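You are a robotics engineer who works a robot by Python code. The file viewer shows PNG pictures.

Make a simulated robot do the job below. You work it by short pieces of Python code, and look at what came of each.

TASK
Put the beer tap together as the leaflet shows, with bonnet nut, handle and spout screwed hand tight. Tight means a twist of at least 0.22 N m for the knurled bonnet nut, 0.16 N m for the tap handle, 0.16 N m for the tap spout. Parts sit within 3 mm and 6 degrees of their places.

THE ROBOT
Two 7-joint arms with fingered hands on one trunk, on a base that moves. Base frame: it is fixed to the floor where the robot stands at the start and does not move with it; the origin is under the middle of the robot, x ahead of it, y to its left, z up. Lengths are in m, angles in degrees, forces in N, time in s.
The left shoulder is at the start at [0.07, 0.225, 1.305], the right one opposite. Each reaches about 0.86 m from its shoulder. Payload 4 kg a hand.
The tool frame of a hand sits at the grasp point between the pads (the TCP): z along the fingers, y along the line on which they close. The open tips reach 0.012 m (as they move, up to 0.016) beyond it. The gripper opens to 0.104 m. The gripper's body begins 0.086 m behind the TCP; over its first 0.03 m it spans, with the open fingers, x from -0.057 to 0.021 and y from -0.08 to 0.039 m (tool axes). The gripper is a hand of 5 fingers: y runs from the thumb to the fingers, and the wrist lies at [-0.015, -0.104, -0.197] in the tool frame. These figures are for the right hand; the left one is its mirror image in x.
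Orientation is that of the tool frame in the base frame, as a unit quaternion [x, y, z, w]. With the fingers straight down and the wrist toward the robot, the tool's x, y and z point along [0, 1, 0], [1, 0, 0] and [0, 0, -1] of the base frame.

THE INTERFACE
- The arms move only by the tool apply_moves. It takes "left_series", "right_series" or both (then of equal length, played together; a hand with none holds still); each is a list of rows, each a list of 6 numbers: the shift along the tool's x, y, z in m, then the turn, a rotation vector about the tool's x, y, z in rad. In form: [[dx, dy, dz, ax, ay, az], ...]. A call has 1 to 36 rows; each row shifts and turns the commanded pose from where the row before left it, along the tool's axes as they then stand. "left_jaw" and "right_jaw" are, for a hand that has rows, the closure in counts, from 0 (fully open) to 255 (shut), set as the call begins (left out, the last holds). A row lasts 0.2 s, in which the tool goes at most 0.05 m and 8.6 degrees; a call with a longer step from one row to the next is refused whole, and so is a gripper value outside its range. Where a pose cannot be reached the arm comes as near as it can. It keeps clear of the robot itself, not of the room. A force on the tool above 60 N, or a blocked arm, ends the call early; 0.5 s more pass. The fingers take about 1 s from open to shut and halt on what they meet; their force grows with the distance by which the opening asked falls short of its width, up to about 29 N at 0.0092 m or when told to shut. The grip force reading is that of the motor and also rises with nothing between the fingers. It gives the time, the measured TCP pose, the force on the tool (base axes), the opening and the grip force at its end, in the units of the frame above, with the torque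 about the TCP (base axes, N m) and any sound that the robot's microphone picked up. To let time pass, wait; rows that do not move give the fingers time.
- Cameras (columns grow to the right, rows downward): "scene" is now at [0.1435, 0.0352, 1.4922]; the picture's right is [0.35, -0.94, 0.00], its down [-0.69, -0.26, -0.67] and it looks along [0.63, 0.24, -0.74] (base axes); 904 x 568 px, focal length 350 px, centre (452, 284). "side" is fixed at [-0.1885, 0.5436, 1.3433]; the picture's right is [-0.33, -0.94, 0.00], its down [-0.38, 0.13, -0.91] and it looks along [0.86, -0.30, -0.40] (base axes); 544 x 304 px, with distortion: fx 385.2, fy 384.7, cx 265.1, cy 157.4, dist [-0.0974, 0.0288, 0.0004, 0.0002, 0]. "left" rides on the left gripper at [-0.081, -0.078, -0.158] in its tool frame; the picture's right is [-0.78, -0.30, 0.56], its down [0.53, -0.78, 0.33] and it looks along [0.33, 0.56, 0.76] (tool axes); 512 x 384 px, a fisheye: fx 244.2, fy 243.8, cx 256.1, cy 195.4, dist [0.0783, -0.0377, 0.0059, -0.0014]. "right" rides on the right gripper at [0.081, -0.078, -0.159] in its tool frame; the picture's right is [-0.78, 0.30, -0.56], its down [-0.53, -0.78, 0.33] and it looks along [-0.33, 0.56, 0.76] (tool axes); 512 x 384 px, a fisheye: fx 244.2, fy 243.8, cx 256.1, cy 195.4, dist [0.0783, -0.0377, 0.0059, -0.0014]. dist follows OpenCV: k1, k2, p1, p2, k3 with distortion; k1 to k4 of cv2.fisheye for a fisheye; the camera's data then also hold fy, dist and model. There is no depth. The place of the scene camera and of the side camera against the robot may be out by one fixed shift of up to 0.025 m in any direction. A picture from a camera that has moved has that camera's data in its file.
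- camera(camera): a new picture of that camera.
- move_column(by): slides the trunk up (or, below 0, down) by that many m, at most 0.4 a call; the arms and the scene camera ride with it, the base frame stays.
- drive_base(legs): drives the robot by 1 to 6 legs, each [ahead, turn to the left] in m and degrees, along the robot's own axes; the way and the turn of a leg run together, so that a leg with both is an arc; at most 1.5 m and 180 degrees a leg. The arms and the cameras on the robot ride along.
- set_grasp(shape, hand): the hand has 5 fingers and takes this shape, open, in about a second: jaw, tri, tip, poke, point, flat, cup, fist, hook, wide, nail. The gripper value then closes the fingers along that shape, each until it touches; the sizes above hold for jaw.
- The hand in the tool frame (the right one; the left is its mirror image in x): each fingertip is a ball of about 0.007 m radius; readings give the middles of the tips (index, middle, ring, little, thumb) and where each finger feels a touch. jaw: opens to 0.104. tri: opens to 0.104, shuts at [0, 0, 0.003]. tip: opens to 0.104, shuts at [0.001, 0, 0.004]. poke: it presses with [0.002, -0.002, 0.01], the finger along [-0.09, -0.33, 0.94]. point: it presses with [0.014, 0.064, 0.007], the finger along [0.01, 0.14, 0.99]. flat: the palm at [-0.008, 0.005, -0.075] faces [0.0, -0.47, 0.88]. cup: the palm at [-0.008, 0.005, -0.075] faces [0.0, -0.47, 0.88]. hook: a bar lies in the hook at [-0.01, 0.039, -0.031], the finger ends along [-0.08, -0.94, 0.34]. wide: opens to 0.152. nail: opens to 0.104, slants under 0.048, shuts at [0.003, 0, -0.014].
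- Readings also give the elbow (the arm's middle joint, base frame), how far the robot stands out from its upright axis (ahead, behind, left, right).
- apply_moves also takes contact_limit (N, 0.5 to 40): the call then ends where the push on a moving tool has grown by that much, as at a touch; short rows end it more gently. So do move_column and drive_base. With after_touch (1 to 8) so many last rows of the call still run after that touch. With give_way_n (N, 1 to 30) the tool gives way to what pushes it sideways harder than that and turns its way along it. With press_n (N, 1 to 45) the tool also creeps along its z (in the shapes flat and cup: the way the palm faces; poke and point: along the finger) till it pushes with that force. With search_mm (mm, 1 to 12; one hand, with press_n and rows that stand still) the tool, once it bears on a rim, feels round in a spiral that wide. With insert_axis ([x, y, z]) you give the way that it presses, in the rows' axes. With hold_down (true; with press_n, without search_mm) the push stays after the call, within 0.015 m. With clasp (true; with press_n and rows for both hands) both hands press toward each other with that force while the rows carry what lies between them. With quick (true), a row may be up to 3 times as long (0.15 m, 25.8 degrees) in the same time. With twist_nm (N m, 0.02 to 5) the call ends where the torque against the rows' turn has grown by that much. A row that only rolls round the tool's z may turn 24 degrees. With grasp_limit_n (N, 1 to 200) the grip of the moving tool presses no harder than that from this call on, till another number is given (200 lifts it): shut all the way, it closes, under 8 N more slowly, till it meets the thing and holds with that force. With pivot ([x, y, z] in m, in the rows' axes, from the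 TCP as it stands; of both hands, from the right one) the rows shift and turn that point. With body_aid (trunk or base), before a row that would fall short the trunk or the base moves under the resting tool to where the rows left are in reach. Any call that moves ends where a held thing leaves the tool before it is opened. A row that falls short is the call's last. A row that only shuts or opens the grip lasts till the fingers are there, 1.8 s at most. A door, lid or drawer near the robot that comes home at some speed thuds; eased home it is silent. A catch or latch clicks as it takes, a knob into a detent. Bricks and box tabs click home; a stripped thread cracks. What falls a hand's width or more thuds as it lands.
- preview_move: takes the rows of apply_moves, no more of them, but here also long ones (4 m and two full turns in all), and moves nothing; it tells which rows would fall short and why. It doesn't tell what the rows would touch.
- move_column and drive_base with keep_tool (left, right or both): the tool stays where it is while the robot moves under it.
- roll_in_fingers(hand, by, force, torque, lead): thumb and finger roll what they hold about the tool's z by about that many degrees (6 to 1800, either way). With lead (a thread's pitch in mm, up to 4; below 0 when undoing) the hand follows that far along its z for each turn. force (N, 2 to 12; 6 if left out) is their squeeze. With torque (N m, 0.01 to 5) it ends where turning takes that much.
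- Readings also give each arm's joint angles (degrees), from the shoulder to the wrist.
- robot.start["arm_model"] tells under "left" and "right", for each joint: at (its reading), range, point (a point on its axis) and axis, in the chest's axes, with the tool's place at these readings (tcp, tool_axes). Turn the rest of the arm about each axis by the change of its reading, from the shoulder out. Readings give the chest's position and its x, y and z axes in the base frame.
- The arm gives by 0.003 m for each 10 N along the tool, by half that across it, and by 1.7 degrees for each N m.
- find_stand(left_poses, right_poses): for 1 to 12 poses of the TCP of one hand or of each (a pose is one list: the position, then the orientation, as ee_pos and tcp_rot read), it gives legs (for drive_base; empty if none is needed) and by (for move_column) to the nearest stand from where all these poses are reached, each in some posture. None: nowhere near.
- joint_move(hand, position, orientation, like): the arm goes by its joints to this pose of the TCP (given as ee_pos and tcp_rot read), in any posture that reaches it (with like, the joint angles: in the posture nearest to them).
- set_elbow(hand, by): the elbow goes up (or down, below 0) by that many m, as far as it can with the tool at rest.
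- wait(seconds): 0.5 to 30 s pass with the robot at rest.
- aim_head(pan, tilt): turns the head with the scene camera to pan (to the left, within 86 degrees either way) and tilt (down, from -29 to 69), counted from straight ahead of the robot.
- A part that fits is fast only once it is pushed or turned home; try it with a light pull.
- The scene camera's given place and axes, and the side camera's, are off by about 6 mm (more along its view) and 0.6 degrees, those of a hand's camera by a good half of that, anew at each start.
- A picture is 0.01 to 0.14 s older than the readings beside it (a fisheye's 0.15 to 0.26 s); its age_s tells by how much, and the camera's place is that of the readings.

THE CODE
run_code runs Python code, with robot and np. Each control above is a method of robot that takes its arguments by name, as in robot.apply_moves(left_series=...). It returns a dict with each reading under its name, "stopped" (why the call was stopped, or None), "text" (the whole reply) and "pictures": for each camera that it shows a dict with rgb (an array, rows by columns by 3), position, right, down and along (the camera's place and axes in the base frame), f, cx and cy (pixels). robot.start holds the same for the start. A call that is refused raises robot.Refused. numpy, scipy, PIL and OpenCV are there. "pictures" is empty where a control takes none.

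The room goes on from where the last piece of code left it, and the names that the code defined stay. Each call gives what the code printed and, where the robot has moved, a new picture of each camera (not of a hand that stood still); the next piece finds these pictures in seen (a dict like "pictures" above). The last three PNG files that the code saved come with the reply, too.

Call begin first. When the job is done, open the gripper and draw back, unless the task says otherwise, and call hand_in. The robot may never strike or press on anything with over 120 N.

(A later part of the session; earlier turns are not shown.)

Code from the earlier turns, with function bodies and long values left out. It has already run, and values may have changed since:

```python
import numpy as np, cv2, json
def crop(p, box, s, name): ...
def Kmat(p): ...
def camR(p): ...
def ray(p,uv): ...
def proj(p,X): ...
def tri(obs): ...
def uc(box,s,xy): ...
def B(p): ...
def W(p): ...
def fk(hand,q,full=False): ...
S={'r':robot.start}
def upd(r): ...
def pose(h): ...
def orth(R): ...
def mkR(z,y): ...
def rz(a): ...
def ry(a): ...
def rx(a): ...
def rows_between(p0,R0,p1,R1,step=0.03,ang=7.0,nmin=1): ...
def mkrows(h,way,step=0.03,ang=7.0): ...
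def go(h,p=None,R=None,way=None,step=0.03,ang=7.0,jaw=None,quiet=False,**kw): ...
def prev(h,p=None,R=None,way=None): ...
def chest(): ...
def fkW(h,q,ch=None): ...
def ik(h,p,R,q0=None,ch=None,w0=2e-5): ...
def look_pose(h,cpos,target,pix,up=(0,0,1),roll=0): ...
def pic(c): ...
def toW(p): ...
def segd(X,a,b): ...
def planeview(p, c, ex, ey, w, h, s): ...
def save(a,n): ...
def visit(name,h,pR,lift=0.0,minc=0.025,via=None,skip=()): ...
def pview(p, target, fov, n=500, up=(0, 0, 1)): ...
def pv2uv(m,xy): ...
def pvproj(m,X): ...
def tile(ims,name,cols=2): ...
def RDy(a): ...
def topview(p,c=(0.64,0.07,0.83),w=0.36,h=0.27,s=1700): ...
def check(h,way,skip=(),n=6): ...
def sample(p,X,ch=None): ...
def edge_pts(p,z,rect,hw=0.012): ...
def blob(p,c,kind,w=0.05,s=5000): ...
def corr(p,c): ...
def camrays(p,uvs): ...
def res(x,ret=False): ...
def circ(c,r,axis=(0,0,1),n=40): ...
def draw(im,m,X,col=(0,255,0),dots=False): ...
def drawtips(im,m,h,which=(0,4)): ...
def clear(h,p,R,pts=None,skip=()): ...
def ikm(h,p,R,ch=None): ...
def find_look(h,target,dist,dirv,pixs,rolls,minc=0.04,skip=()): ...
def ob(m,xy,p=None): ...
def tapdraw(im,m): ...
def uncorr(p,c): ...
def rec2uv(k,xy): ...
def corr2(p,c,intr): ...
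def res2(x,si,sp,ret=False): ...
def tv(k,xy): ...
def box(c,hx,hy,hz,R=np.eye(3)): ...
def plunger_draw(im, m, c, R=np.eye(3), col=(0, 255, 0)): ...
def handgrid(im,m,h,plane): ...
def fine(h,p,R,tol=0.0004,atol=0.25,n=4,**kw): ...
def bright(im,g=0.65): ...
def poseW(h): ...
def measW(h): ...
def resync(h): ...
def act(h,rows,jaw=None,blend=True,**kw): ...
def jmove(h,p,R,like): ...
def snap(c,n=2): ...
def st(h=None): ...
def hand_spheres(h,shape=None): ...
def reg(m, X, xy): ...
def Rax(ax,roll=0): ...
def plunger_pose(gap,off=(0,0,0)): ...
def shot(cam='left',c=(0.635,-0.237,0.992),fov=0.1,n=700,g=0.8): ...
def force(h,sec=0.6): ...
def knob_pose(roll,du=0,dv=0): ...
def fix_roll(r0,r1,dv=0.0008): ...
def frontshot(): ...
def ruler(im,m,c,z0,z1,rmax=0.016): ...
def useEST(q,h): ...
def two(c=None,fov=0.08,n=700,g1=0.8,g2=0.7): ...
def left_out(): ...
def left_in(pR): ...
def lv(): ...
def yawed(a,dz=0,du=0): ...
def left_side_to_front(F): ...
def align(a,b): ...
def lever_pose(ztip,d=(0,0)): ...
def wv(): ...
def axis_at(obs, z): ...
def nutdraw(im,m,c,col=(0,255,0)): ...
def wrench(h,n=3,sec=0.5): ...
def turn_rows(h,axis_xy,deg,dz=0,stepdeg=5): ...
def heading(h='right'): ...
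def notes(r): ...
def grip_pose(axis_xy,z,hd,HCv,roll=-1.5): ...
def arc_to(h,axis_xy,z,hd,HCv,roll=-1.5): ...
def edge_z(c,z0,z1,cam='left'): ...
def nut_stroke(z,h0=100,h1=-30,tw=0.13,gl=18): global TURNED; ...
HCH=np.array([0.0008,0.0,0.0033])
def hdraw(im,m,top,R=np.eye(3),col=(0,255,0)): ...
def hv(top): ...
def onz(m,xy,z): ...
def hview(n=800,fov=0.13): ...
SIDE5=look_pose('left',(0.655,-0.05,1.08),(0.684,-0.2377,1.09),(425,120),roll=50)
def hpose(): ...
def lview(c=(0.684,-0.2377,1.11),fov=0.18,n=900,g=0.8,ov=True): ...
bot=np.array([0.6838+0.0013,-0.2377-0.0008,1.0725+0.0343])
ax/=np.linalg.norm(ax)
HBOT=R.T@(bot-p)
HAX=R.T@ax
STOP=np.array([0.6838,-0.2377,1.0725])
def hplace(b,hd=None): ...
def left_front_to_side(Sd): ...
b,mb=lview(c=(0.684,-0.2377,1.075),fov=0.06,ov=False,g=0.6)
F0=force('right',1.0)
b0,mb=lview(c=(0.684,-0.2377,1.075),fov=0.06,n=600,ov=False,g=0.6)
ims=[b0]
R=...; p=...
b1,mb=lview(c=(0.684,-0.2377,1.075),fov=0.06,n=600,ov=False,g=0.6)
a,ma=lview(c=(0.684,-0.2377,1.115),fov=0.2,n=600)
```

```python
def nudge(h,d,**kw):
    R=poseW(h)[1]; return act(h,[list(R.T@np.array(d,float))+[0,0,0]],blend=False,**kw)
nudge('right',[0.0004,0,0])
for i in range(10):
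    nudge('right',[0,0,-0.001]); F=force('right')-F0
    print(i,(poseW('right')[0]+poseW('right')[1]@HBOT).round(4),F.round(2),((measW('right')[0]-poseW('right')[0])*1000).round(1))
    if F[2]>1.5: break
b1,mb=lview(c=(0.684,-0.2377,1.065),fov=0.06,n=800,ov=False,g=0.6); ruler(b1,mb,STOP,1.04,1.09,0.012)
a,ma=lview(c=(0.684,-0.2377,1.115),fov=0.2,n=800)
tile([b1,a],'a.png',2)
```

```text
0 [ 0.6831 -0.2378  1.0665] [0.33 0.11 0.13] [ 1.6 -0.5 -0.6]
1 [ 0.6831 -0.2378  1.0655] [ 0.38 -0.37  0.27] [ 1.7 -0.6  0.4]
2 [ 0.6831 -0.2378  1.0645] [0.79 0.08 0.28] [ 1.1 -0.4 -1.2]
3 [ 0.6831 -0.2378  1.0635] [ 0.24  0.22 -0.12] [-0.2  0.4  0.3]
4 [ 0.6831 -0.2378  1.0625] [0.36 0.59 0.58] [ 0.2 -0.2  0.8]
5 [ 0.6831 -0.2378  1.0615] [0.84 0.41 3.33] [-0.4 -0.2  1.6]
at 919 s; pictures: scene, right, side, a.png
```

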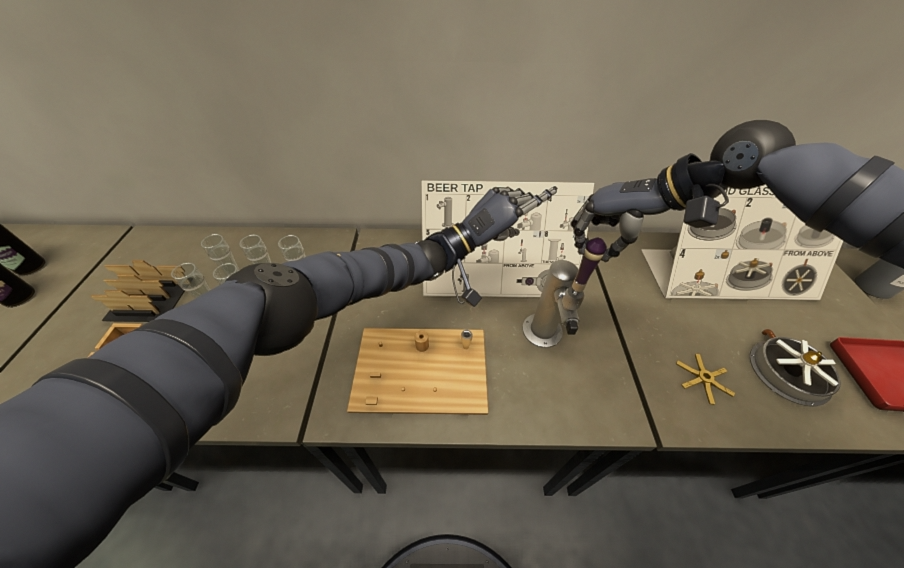

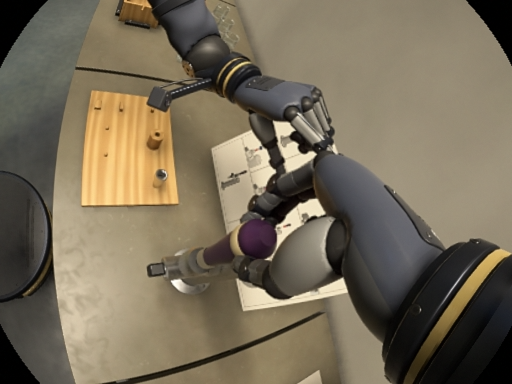

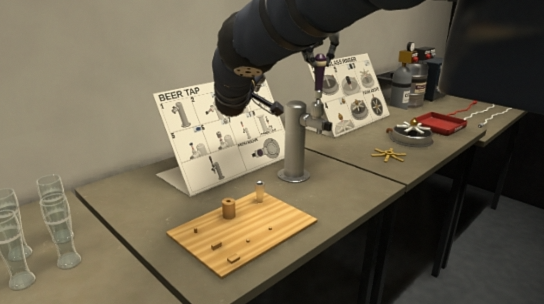

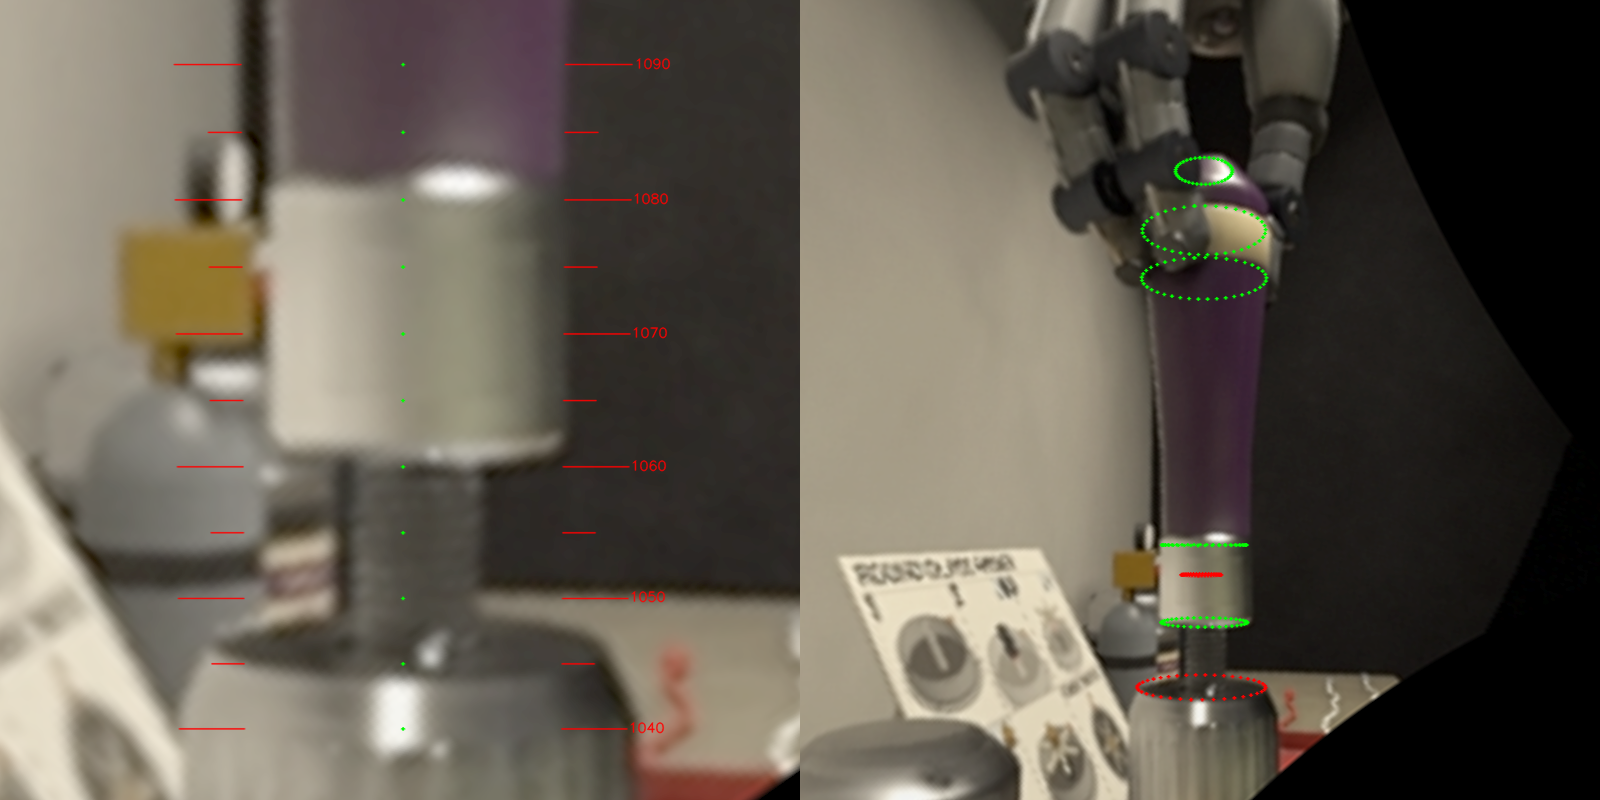

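```python
nudge('right',[0.0004,0.0002,0.0002])
def hb(): 
    p,R=poseW('right'); return p+R@HBOT
AXH=hb()[:2].copy(); print(AXH)
TURNH=0
def hturn(deg,dz=0,tw=None,n=1):
    global TURNH
    a0=heading(); kw={'twist_nm':tw} if tw else {}
    r=act('right',turn_rows('right',AXH,deg,dz=dz,stepdeg=4),blend=False,**kw); F,M=wrench('right',n); TURNH+=a0-heading()
    print('tot',round(TURNH),'hd',round(heading(),1),'z',hb()[2].round(4),r['stopped'],'F',(F-F0).round(1),'M',M.round(3),'dev',((measW('right')[0]-poseW('right')[0])*1000).round(1),notes(r))
    return r,F-F0,M
for i in range(3): hturn(15)
def hshot(n=600):
    b1,mb=lview(c=(0.684,-0.2377,1.065),fov=0.06,n=n,ov=False,g=0.6); ruler(b1,mb,STOP,1.04,1.09,0.012); return b1
a,ma=lview(c=(0.684,-0.2377,1.115),fov=0.2,n=800)
tile([hshot(800),a],'a.png',2)
```

```text
[ 0.6835 -0.2376]
tot -15 hd 70.1 z 1.0617 None F [ 0.9 -0.5  0.4] M [ 0.001 -0.045 -0.16 ] dev [-0.5 -0.6  1.6] []
tot -30 hd 85.1 z 1.0617 None F [-0.6 -0.8  1.3] M [-0.027 -0.01  -0.12 ] dev [-0.6 -0.   0.7] []
tot -45 hd 100.1 z 1.0617 None F [-1.6 -0.4 -0.4] M [ 0.    0.   -0.06] dev [-0.7 -0.9  0.8] []
at 926 s; pictures: scene, right, side, a.png
```

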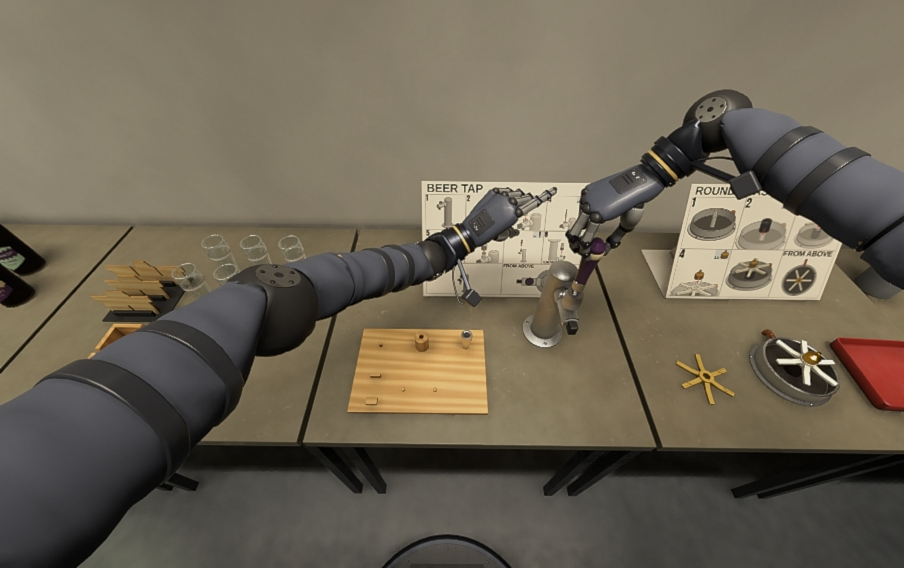

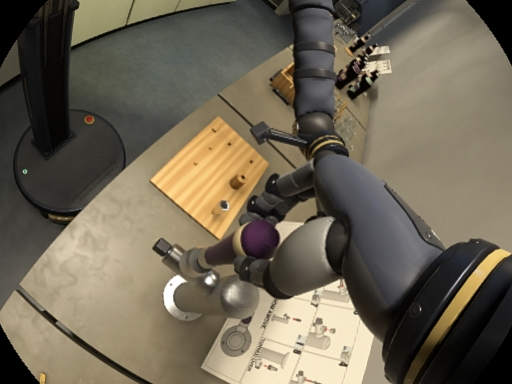

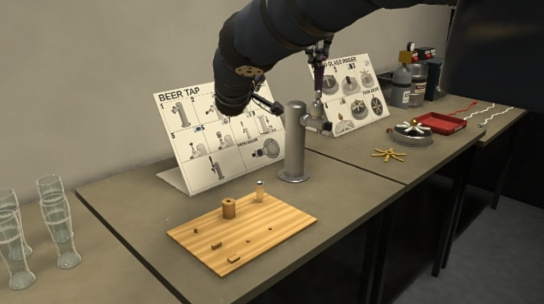

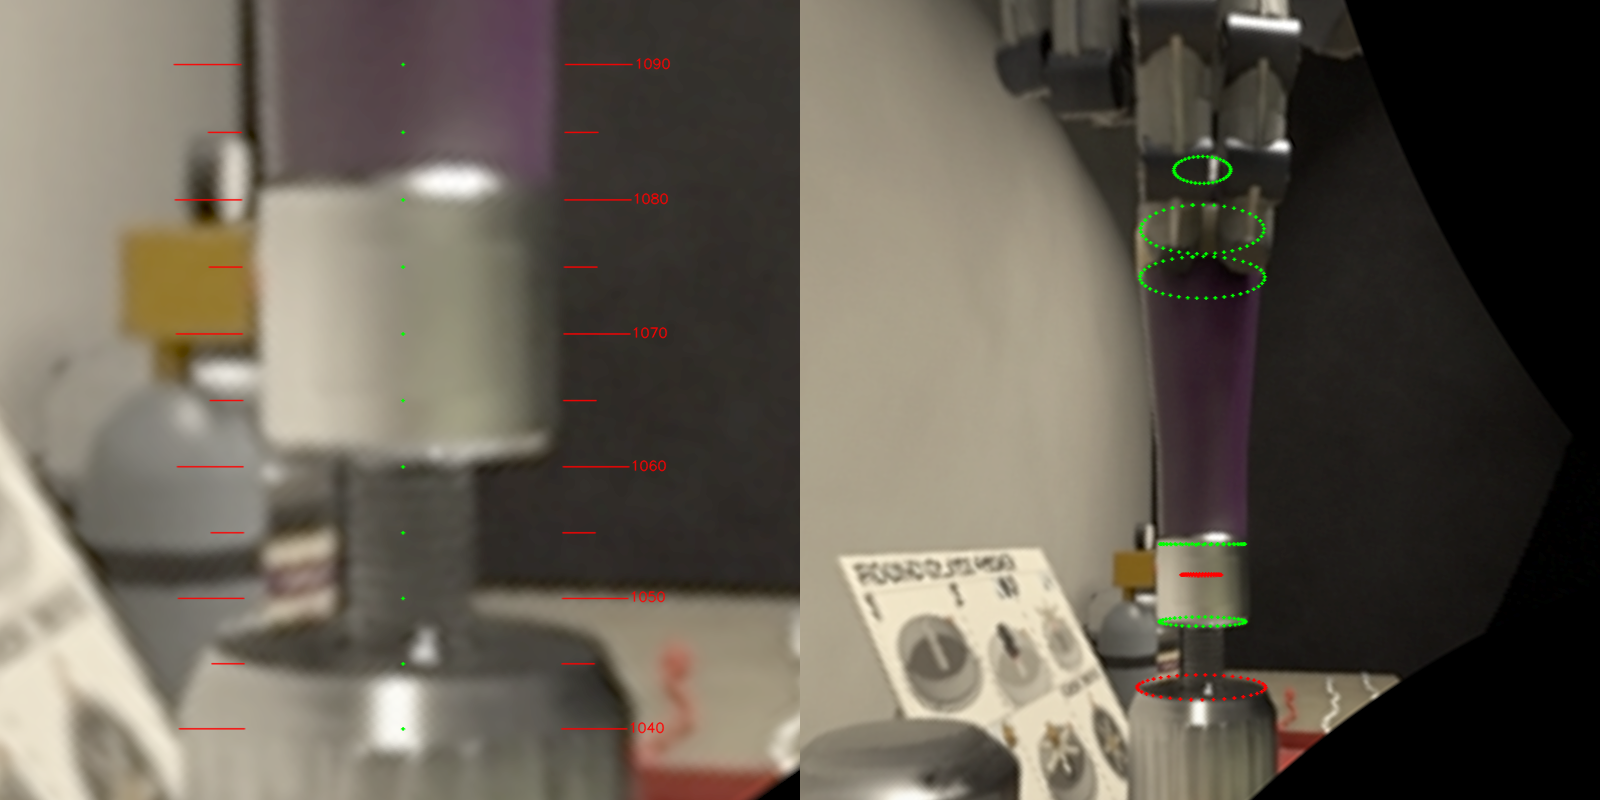

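```python
nudge('right',[-0.0003,0,-0.0006]); print(force('right')-F0)
for i in range(5):
    r,F,M=hturn(-15,dz=-0.00006,n=2)
    if M[2]>0.12: break
a,ma=lview(c=(0.684,-0.2377,1.115),fov=0.2,n=800)
tile([hshot(800),a],'a.png',2)
```

```text
[-1.3497  0.4418  0.22  ]
tot -30 hd 85.1 z 1.061 None F [-1.7  0.1  1. ] M [-0.045  0.021  0.   ] dev [-0.1  1.2  0.1] []
tot -15 hd 70.1 z 1.061 None F [-0.7  0.2 -1.3] M [ 0.018 -0.02  -0.025] dev [-0.4  1.2  0.1] []
tot 0 hd 55.1 z 1.0609 None F [-0.8 -0.1  3. ] M [ 0.021 -0.015  0.005] dev [0.8 0.5 0.7] []
tot 15 hd 40.1 z 1.0609 None F [-0.9  0.1  1.1] M [-0.007  0.02   0.005] dev [1.2 0.9 0.8] []
tot 30 hd 25.1 z 1.0608 None F [-0.7  0.9  0.7] M [0.002 0.005 0.03 ] dev [ 0.6  0.6 -0.1] []
at 939 s; pictures: scene, right, side, a.png
```

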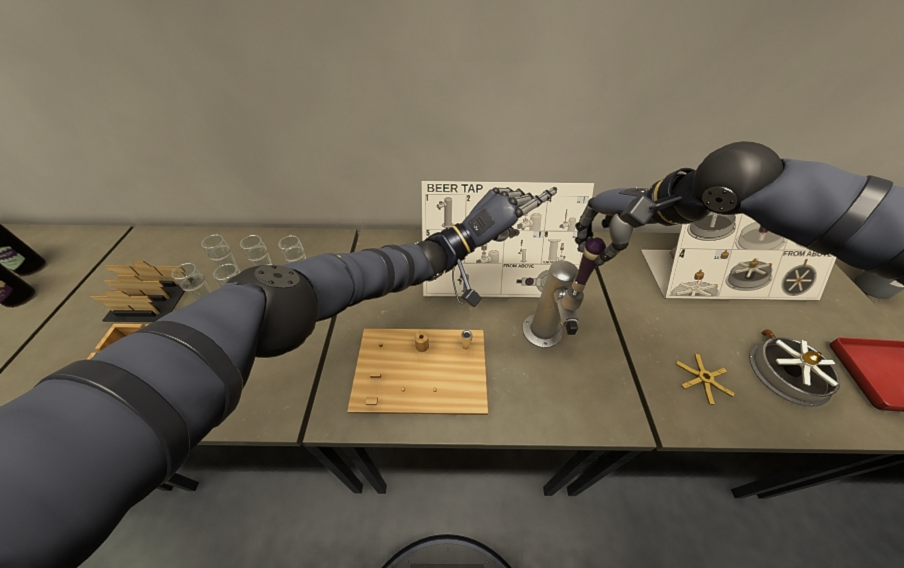

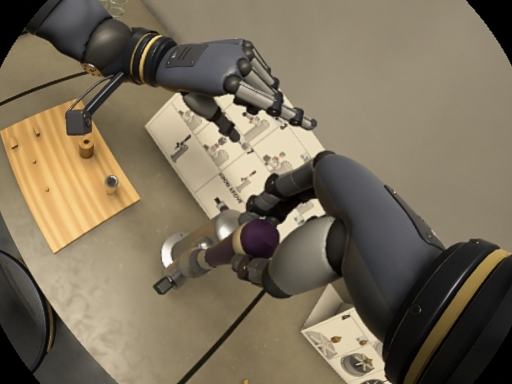

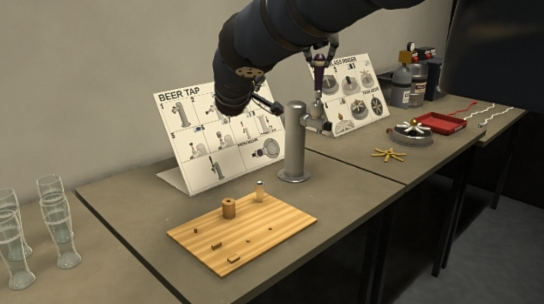

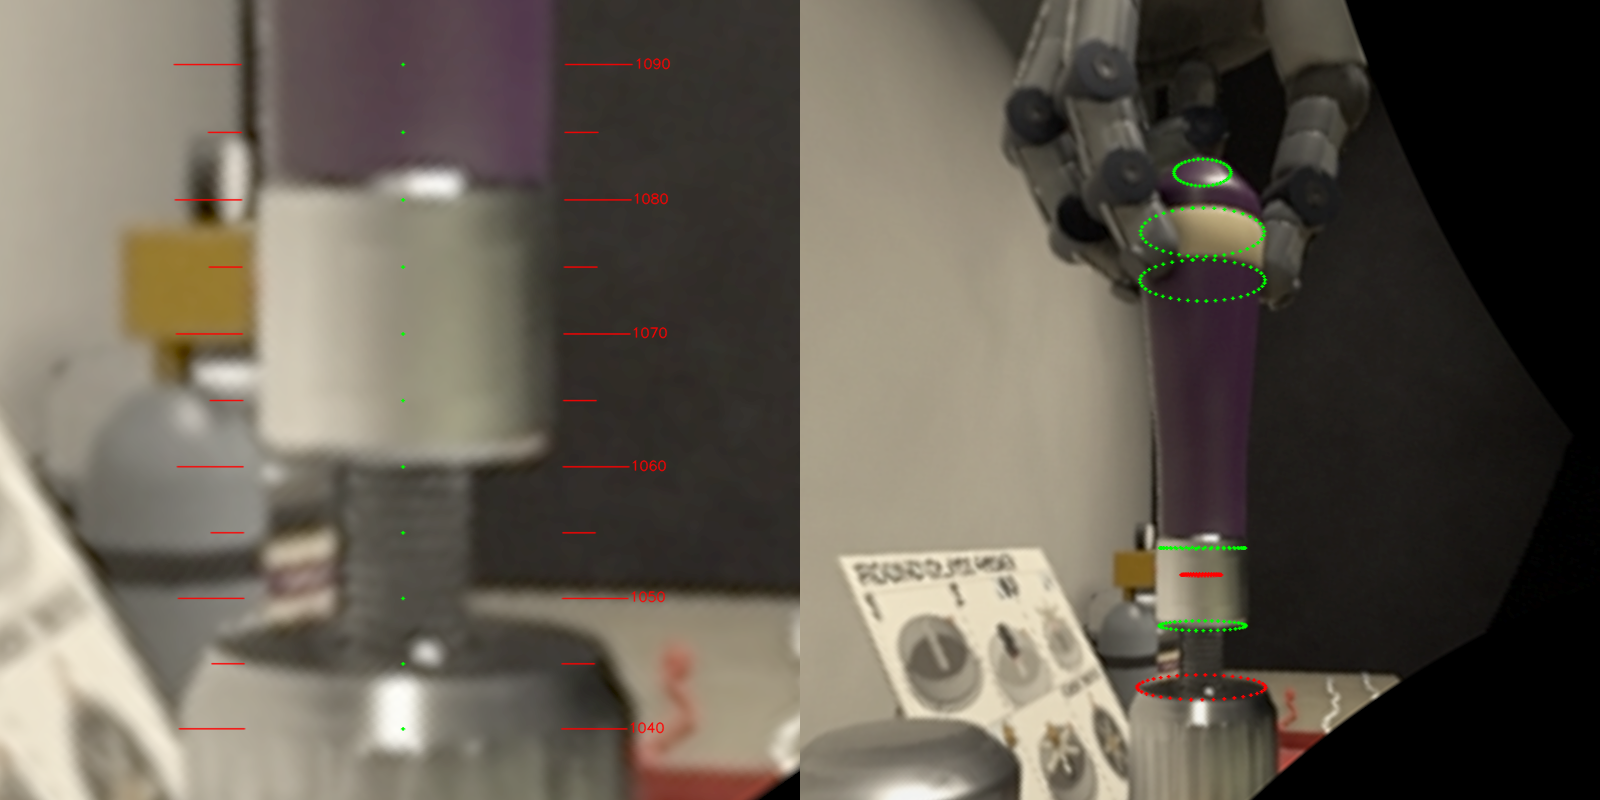

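```python
nudge('right',[-0.0004,0.0002,-0.0003]); AXH=AXH+[-0.0005,0.0001]
for i in range(4):
    r,F,M=hturn(-14,dz=-0.00006,n=2)
    if M[2]>0.12: break
b0=hshot(600)
for i in range(3):
    nudge('right',[0,0,0.0006]); print((force('right')-F0).round(2))
b1=hshot(600)
nudge('right',[0,0,-0.0012]); print((force('right')-F0).round(2))
a,ma=lview(c=(0.684,-0.2377,1.115),fov=0.2,n=600)
tile([b0,b1,a],'a.png',3)
```

```text
tot 44 hd 11.1 z 1.0604 None F [-0.2  0.   1.4] M [-0.011 -0.     0.005] dev [0.7 0.7 0.3] []
tot 58 hd -2.9 z 1.0604 None F [-1.1  1.1  0.9] M [-0.008  0.053  0.03 ] dev [2.3 0.7 0.7] []
tot 72 hd -16.9 z 1.0603 None F [-0.5  0.7  1.3] M [-0.009  0.004  0.005] dev [2.  1.2 0.7] []
tot 86 hd -30.9 z 1.0603 None F [0.  1.  0.7] M [0.02  0.007 0.035] dev [1.  0.6 0.7] []
[0.69 1.51 0.99]
[ 0.24  0.77 -3.17]
[-0.74  1.13 -5.93]
[ 0.14  0.98 -3.18]
at 952 s; pictures: scene, right, side, a.png
```

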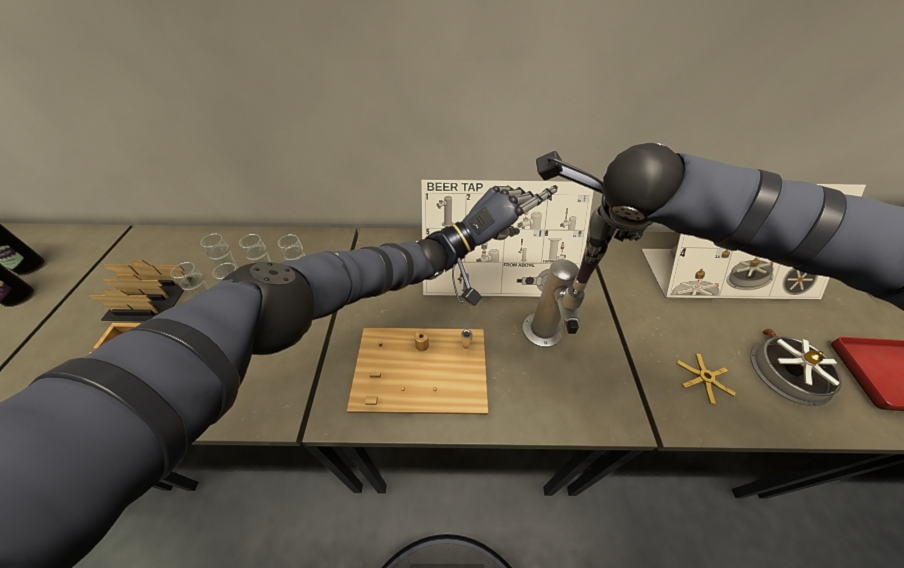

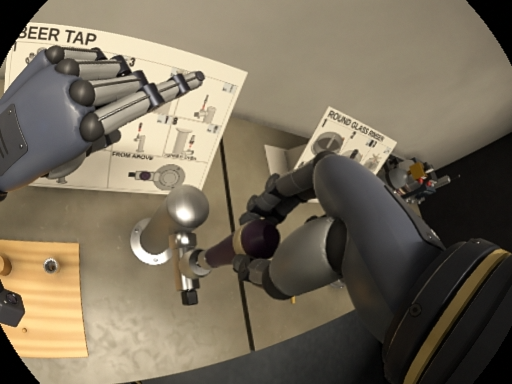

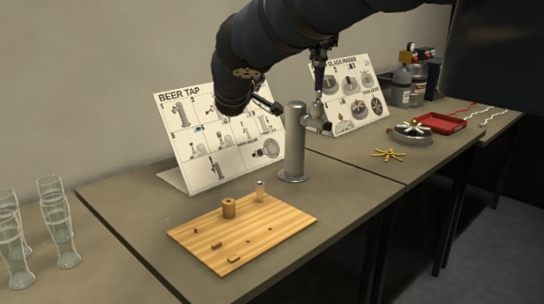

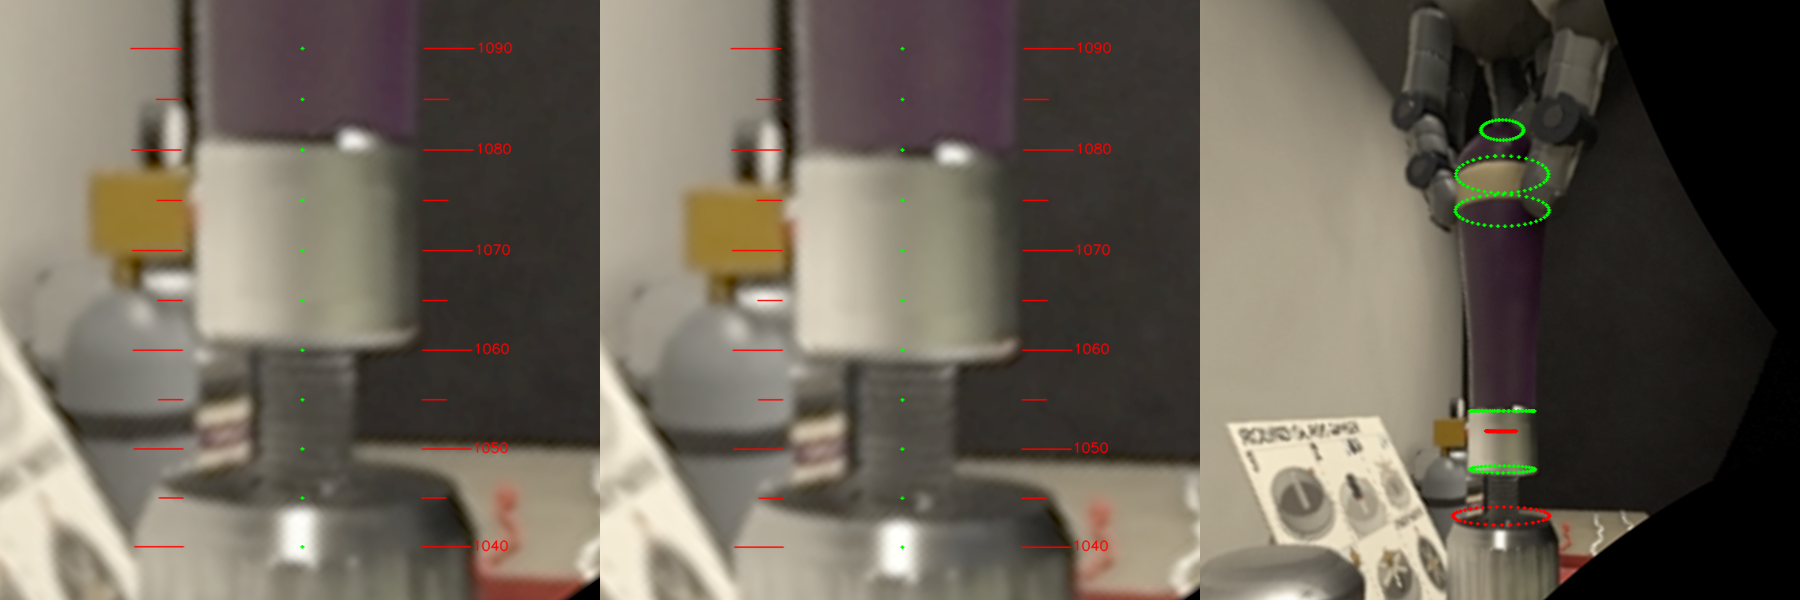

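```python
nudge('right',[0,0.0002,-0.0006]); print((force('right')-F0).round(2))
p,R=poseW('right'); HC2=HBOT+HAX*0.0915; print(HC2,HCH,p+R@HC2)
RHg=rz(-heading())@R   # attitude at heading 0
def hgrip(z,hd,axis=None):
    R=rz(hd)@RHg; return np.r_[AXH if axis is None else axis,z]-R@HC2,R
def harc(z,hd):
    h0=heading(); n=max(1,int(abs(hd-h0)//15)+1); z0=(poseW('right')[0]+poseW('right')[1]@HC2)[2]
    return [hgrip(z0+(z-z0)*i/n,h0+(hd-h0)*i/n) for i in range(1,n+1)]
ZH=(p+R@HC2)[2]; print(ZH,AXH)
def hstroke(z,h0=100,h1=-30,tw=0.10,gl=14):
    global TURNH,F0
    act('right',[[0]*6],jaw=138)
    go('right',way=harc(z,h0),ang=7,quiet=True); F0=force('right')
    act('right',[[0]*6],jaw=255,grasp_limit_n=gl); Fc=force('right')-F0
    print('close F',Fc.round(1),'w',S['r']['right_grip_width'],S['r'].get('right_touch'))
    r,F,M=hturn(h1-h0,dz=-0.0005,tw=tw,n=2)
    ims.append(hshot(500)); return r
ims=[]
r=hstroke(ZH)
a,ma=lview(c=(0.684,-0.2377,1.115),fov=0.2,n=500); ims.append(a)
tile(ims,'a.png',2)
```

```text
[ 0.48  0.17 -2.36]
[ 0.001  -0.001   0.0011] [0.0008 0.     0.0033] [ 0.6833 -0.2371  1.1518]
1.1517600000000017 [ 0.683  -0.2375]
close F [ 0.1  0.5 -0.1] w 0.0208 [[0.0066, 0.0095, 0.0037], [-0.0064, 0.0103, 0.0022], None, None, [0.0008, -0.0179, 0.0028]]
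tot 216 hd -30.0 z 1.0607 None F [ 1.1 -1.6  0.7] M [ 0.009 -0.015  0.   ] dev [ 2.  -0.7 -0.3] []
at 971 s; pictures: scene, side, a.png
```

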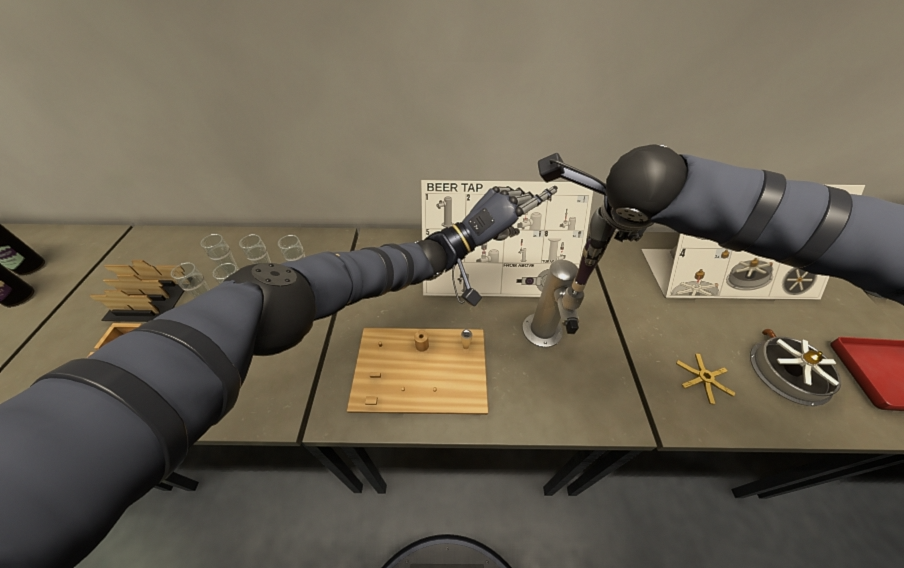

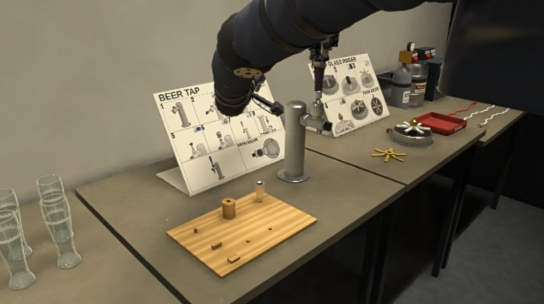

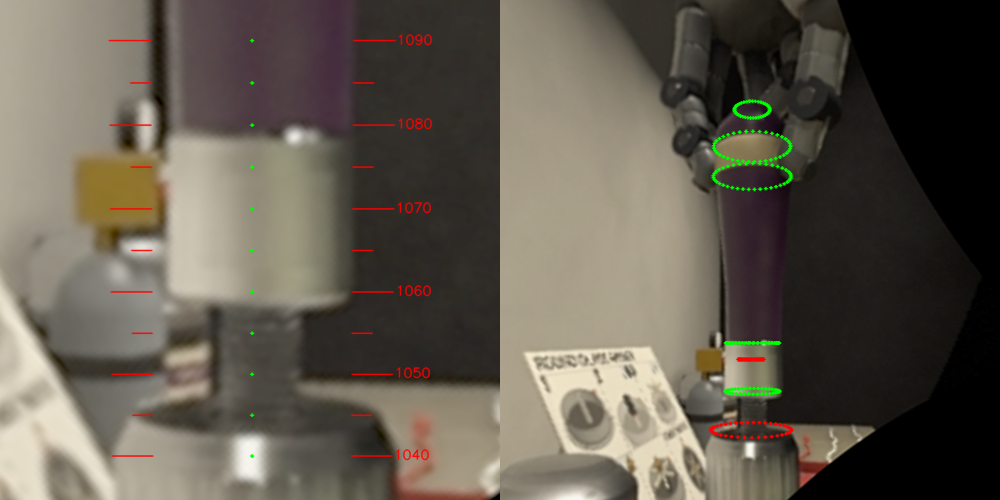

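```python
def tipcentre(h='right',n=2):
    T=[]
    for i in range(n):
        T.append(np.array(S['r'][h+'_fingertips']))
        if i<n-1: upd(robot.wait(seconds=0.5))
    T=np.mean(T,0)[[0,1,4]]; A=2*(T[1:,:2]-T[0,:2]); b=(T[1:,:2]**2).sum(1)-(T[0,:2]**2).sum(); c=np.linalg.solve(A,b)
    return np.r_[c,T[:,2].mean()],np.linalg.norm(T[0,:2]-c)
AXH0=AXH.copy()
def hstroke(z,h0=100,h1=-30,tw=0.10,gl=14):
    global TURNH,F0,AXH
    act('right',[[0]*6],jaw=138); AXH=AXH0.copy()
    go('right',way=harc(z,h0),ang=7,quiet=True); F0=force('right')
    act('right',[[0]*6],jaw=255,grasp_limit_n=gl); Fc=force('right')-F0
    c,rad=tipcentre(); p,R=poseW('right'); piv=(p+R@np.r_[HC2[0],c[1],c[2]])[:2]
    print('close F',Fc.round(1),'w',S['r']['right_grip_width'],'c',c.round(4),rad.round(4),'piv',piv.round(4))
    AXH=piv
    r,F,M=hturn(h1-h0,dz=-0.0005,tw=tw,n=2)
    ims.append(hshot(500)); return r
ims=[]; ZH-=0.002
for i in range(3):
    ZH-=0.0005; r=hstroke(ZH)
    if r['stopped']: break
a,ma=lview(c=(0.684,-0.2377,1.115),fov=0.2,n=500); ims.append(a)
tile(ims,'a.png',4)
```

```text
close F [-0.1 -0.9  0.2] w 0.0192 c [ 0.0027 -0.0012  0.0033] 0.0202 piv [ 0.6846 -0.2367]
tot 346 hd -30.2 z 1.0574 None F [-0.9 -0.3  0.1] M [0.01  0.045 0.04 ] dev [-2.1 -2.5  0.3] []
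close F [-0.6 -0.8  0.2] w 0.0208 c [-0.001  -0.      0.0038] 0.0195 piv [ 0.683  -0.2367]
tot 476 hd -30.1 z 1.0584 None F [0.6 0.7 0.3] M [-0.006 -0.025  0.005] dev [ 1.2  0.4 -1.2] []
close F [-0.1 -0.4 -0. ] w 0.0211 c [-0.0015 -0.0022  0.0035] 0.0193 piv [ 0.6823 -0.2386]
tot 606 hd -30.2 z 1.0562 None F [2.2 2.3 0.1] M [ 0.032 -0.015  0.025] dev [-0.4  1.  -0.2] []
at 1027 s; pictures: scene, right, side, a.png
```

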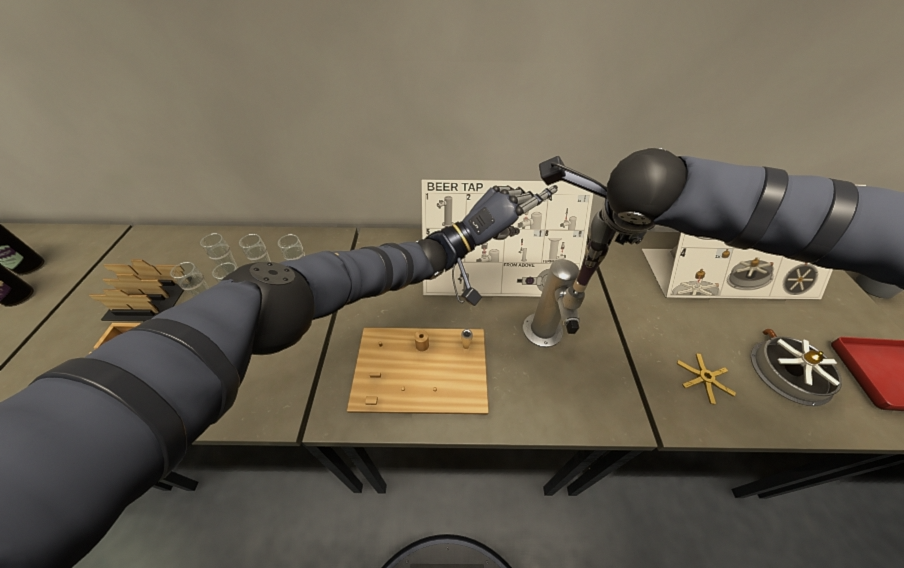

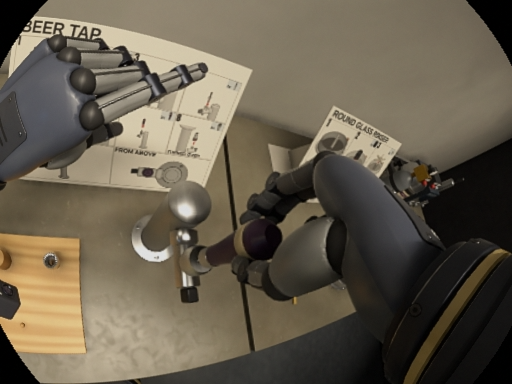

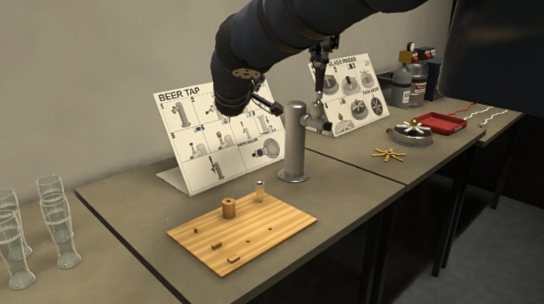

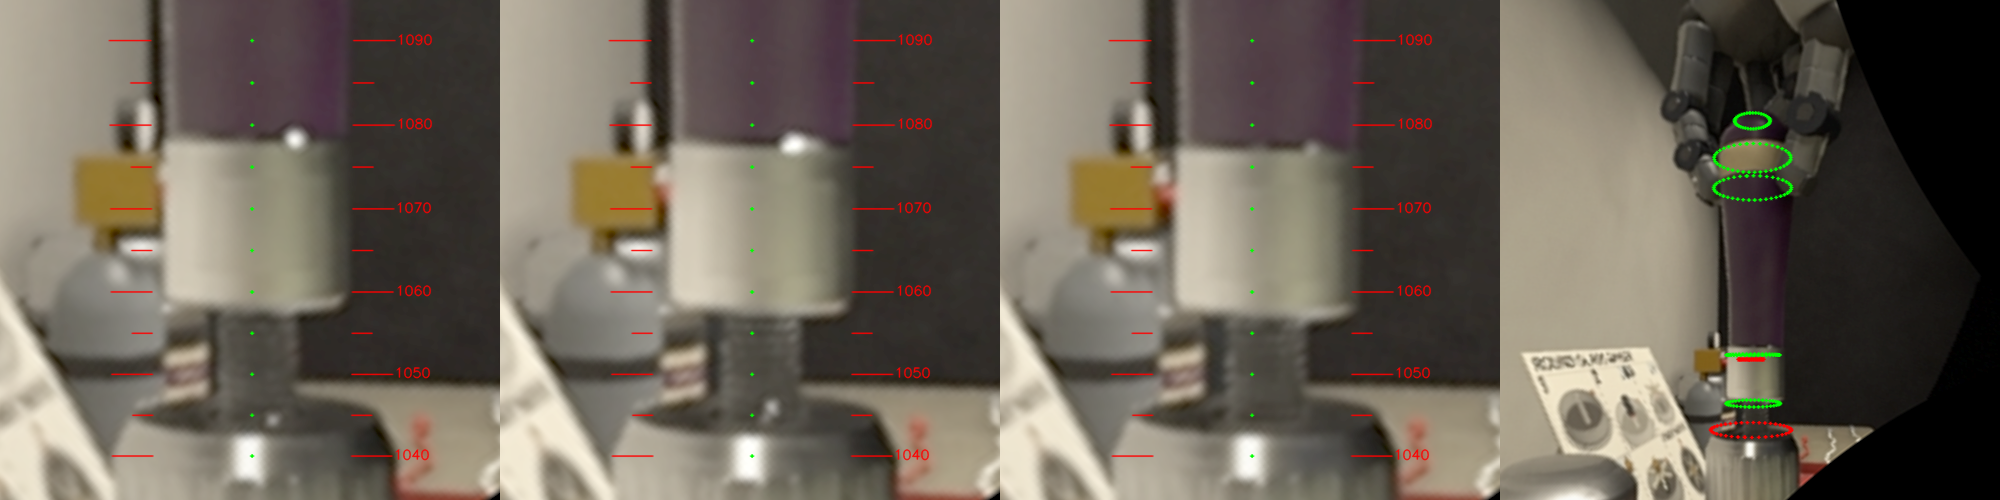

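```python
AXH=np.array([0.6838,-0.2379])
def hstroke(z,h0=100,h1=-30,tw=0.10,gl=14):
    global TURNH,F0,AXH
    act('right',[[0]*6],jaw=138,blend=False)
    go('right',way=harc(z,h0),ang=7,quiet=True,blend=False); F0=force('right')
    act('right',[[0]*6],jaw=255,grasp_limit_n=gl,blend=False); Fc=force('right')-F0
    c,rad=tipcentre(n=1); print('close F',Fc.round(1),'w',S['r']['right_grip_width'],'c',c.round(4),'piv',AXH.round(4))
    a0=heading(); r,F,M=hturn(h1-h0,dz=-0.0005,tw=tw,n=2)
    if not r['stopped']:
        Q=rz(heading()-a0)[:2,:2]; AXH=AXH-0.6*np.linalg.solve(Q-np.eye(2),(F-Fc)[:2])/1000
    ims.append(hshot(500)); return r
ims=[]
for i in range(3):
    ZH-=0.0005; r=hstroke(ZH)
    if r['stopped']: break
a,ma=lview(c=(0.684,-0.2377,1.115),fov=0.2,n=500); ims.append(a)
tile(ims,'a.png',4)
```

```text
close F [-0.2 -0.3 -0.1] w 0.023 c [-0.     -0.0026  0.0037] piv [ 0.6838 -0.2379]
tot 736 hd -30.0 z 1.0558 None F [2.9 0.1 0.5] M [ 0.003 -0.04   0.01 ] dev [-0.9 -1.2 -0.3] []
close F [ 0.1 -0.2  0. ] w 0.0239 c [0.0019 0.0004 0.0033] piv [ 0.6848 -0.2382]
tot 866 hd -30.0 z 1.0553 None F [-1.3  1.3  0.1] M [0.066 0.058 0.02 ] dev [-1.8 -0.7 -1.5] []
close F [0.3 1.1 0.4] w 0.0223 c [0.0012 0.0004 0.0038] piv [ 0.6846 -0.2375]
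tot 996 hd -30.0 z 1.0548 None F [-1.3  2.8  0.1] M [-0.     0.011  0.015] dev [-1.7 -2.2 -0.1] []
at 1083 s; pictures: scene, side, a.png
```

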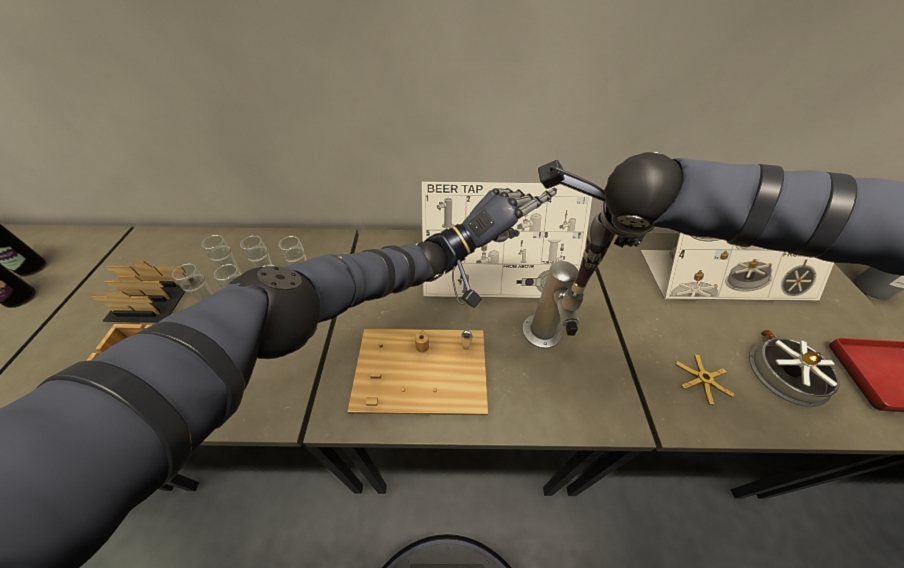

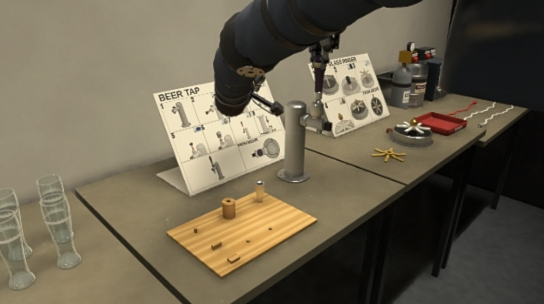

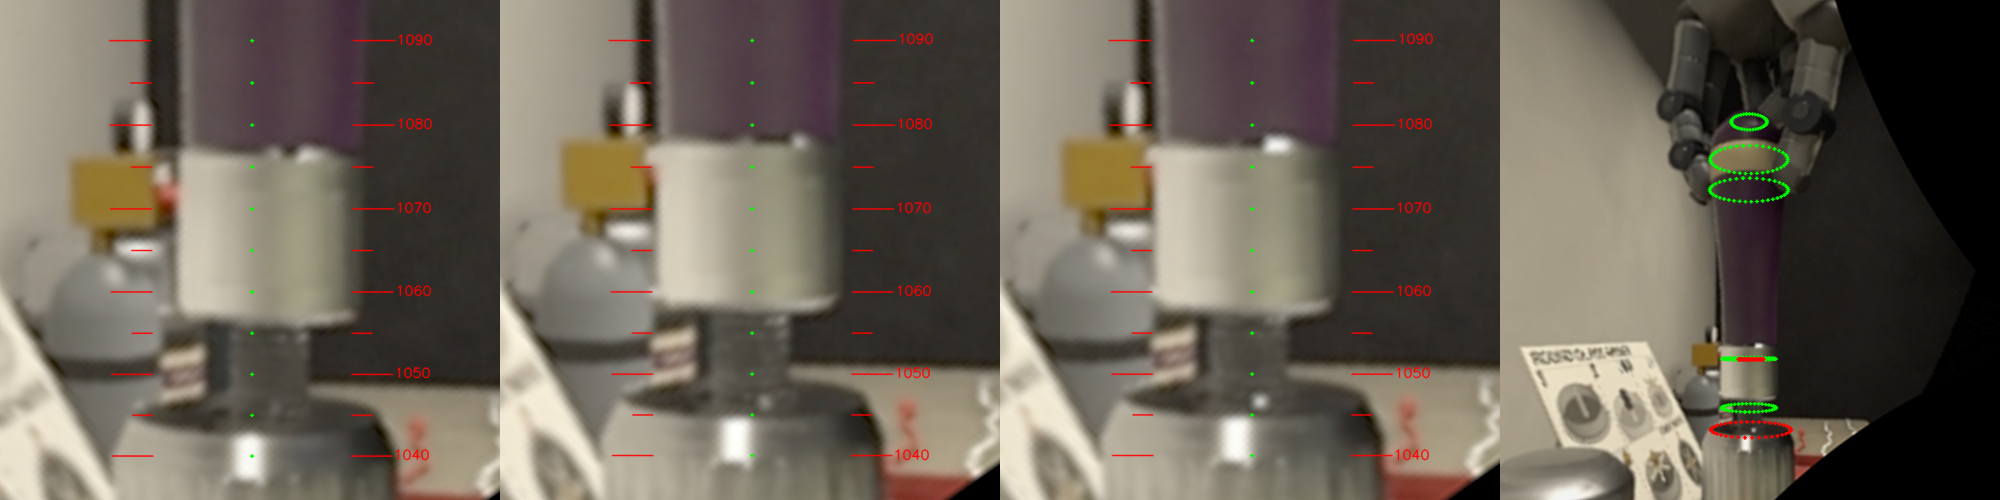

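```python
ims=[]
for i in range(3):
    ZH-=0.0003; r=hstroke(ZH)
    if r['stopped']: break
a,ma=lview(c=(0.684,-0.2377,1.115),fov=0.2,n=500); ims.append(a)
tile(ims,'a.png',4); st('right'); print(chest()[0])
```

```text
close F [-0.8  0.1 -1.4] w 0.0198 c [-0.0006 -0.0005  0.0035] piv [ 0.6843 -0.2368]
tot 1126 hd -30.0 z 1.0545 None F [ 0.3  1.7 -2.6] M [ 0.036 -0.006 -0.005] dev [-1.6 -1.9 -0.9] []
close F [ 0.6  0.6 -0.1] w 0.0233 c [ 0.0026 -0.0019  0.0032] piv [ 0.6849 -0.2365]
tot 1256 hd -30.0 z 1.0542 None F [0.9 2.  0.2] M [0.038 0.01  0.015] dev [-1.6 -4.2  0.2] []
close F [-0.6  0.3  0.5] w 0.021 c [ 0.0013 -0.0005  0.0037] piv [ 0.6852 -0.2361]
tot 1386 hd -30.0 z 1.0539 None F [-1.8  1.7  0.1] M [0.018 0.014 0.06 ] dev [-2.2 -4.1  1.4] []
right est [ 0.6855 -0.2374  1.1464] meas-est [-2.2 -4.1  1.4] z [ 0.029  0.004 -1.   ] y [ 0.866 -0.5    0.023] F [-1.3  1.3  0.7] M [0.008 0.018 0.07 ] w 0.0196 gf 13.9 q [  97   47 -108  110   51  -80  101]
  t 1138.9 stopped None {'left_mean force': [-0.22, -0.2, -0.07], 'right_mean force': [-1.89, 0.76, 0.04], 'right_touch': [[0.0079, 0.0128, 0.004], [-0.0061, 0.0124, 0.0037], None, None, [-0.0004, -0.0156, 0.0031]]}
[0.1178 0.0006 1.395 ]
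at 1139 s; pictures: scene, side, a.png
```

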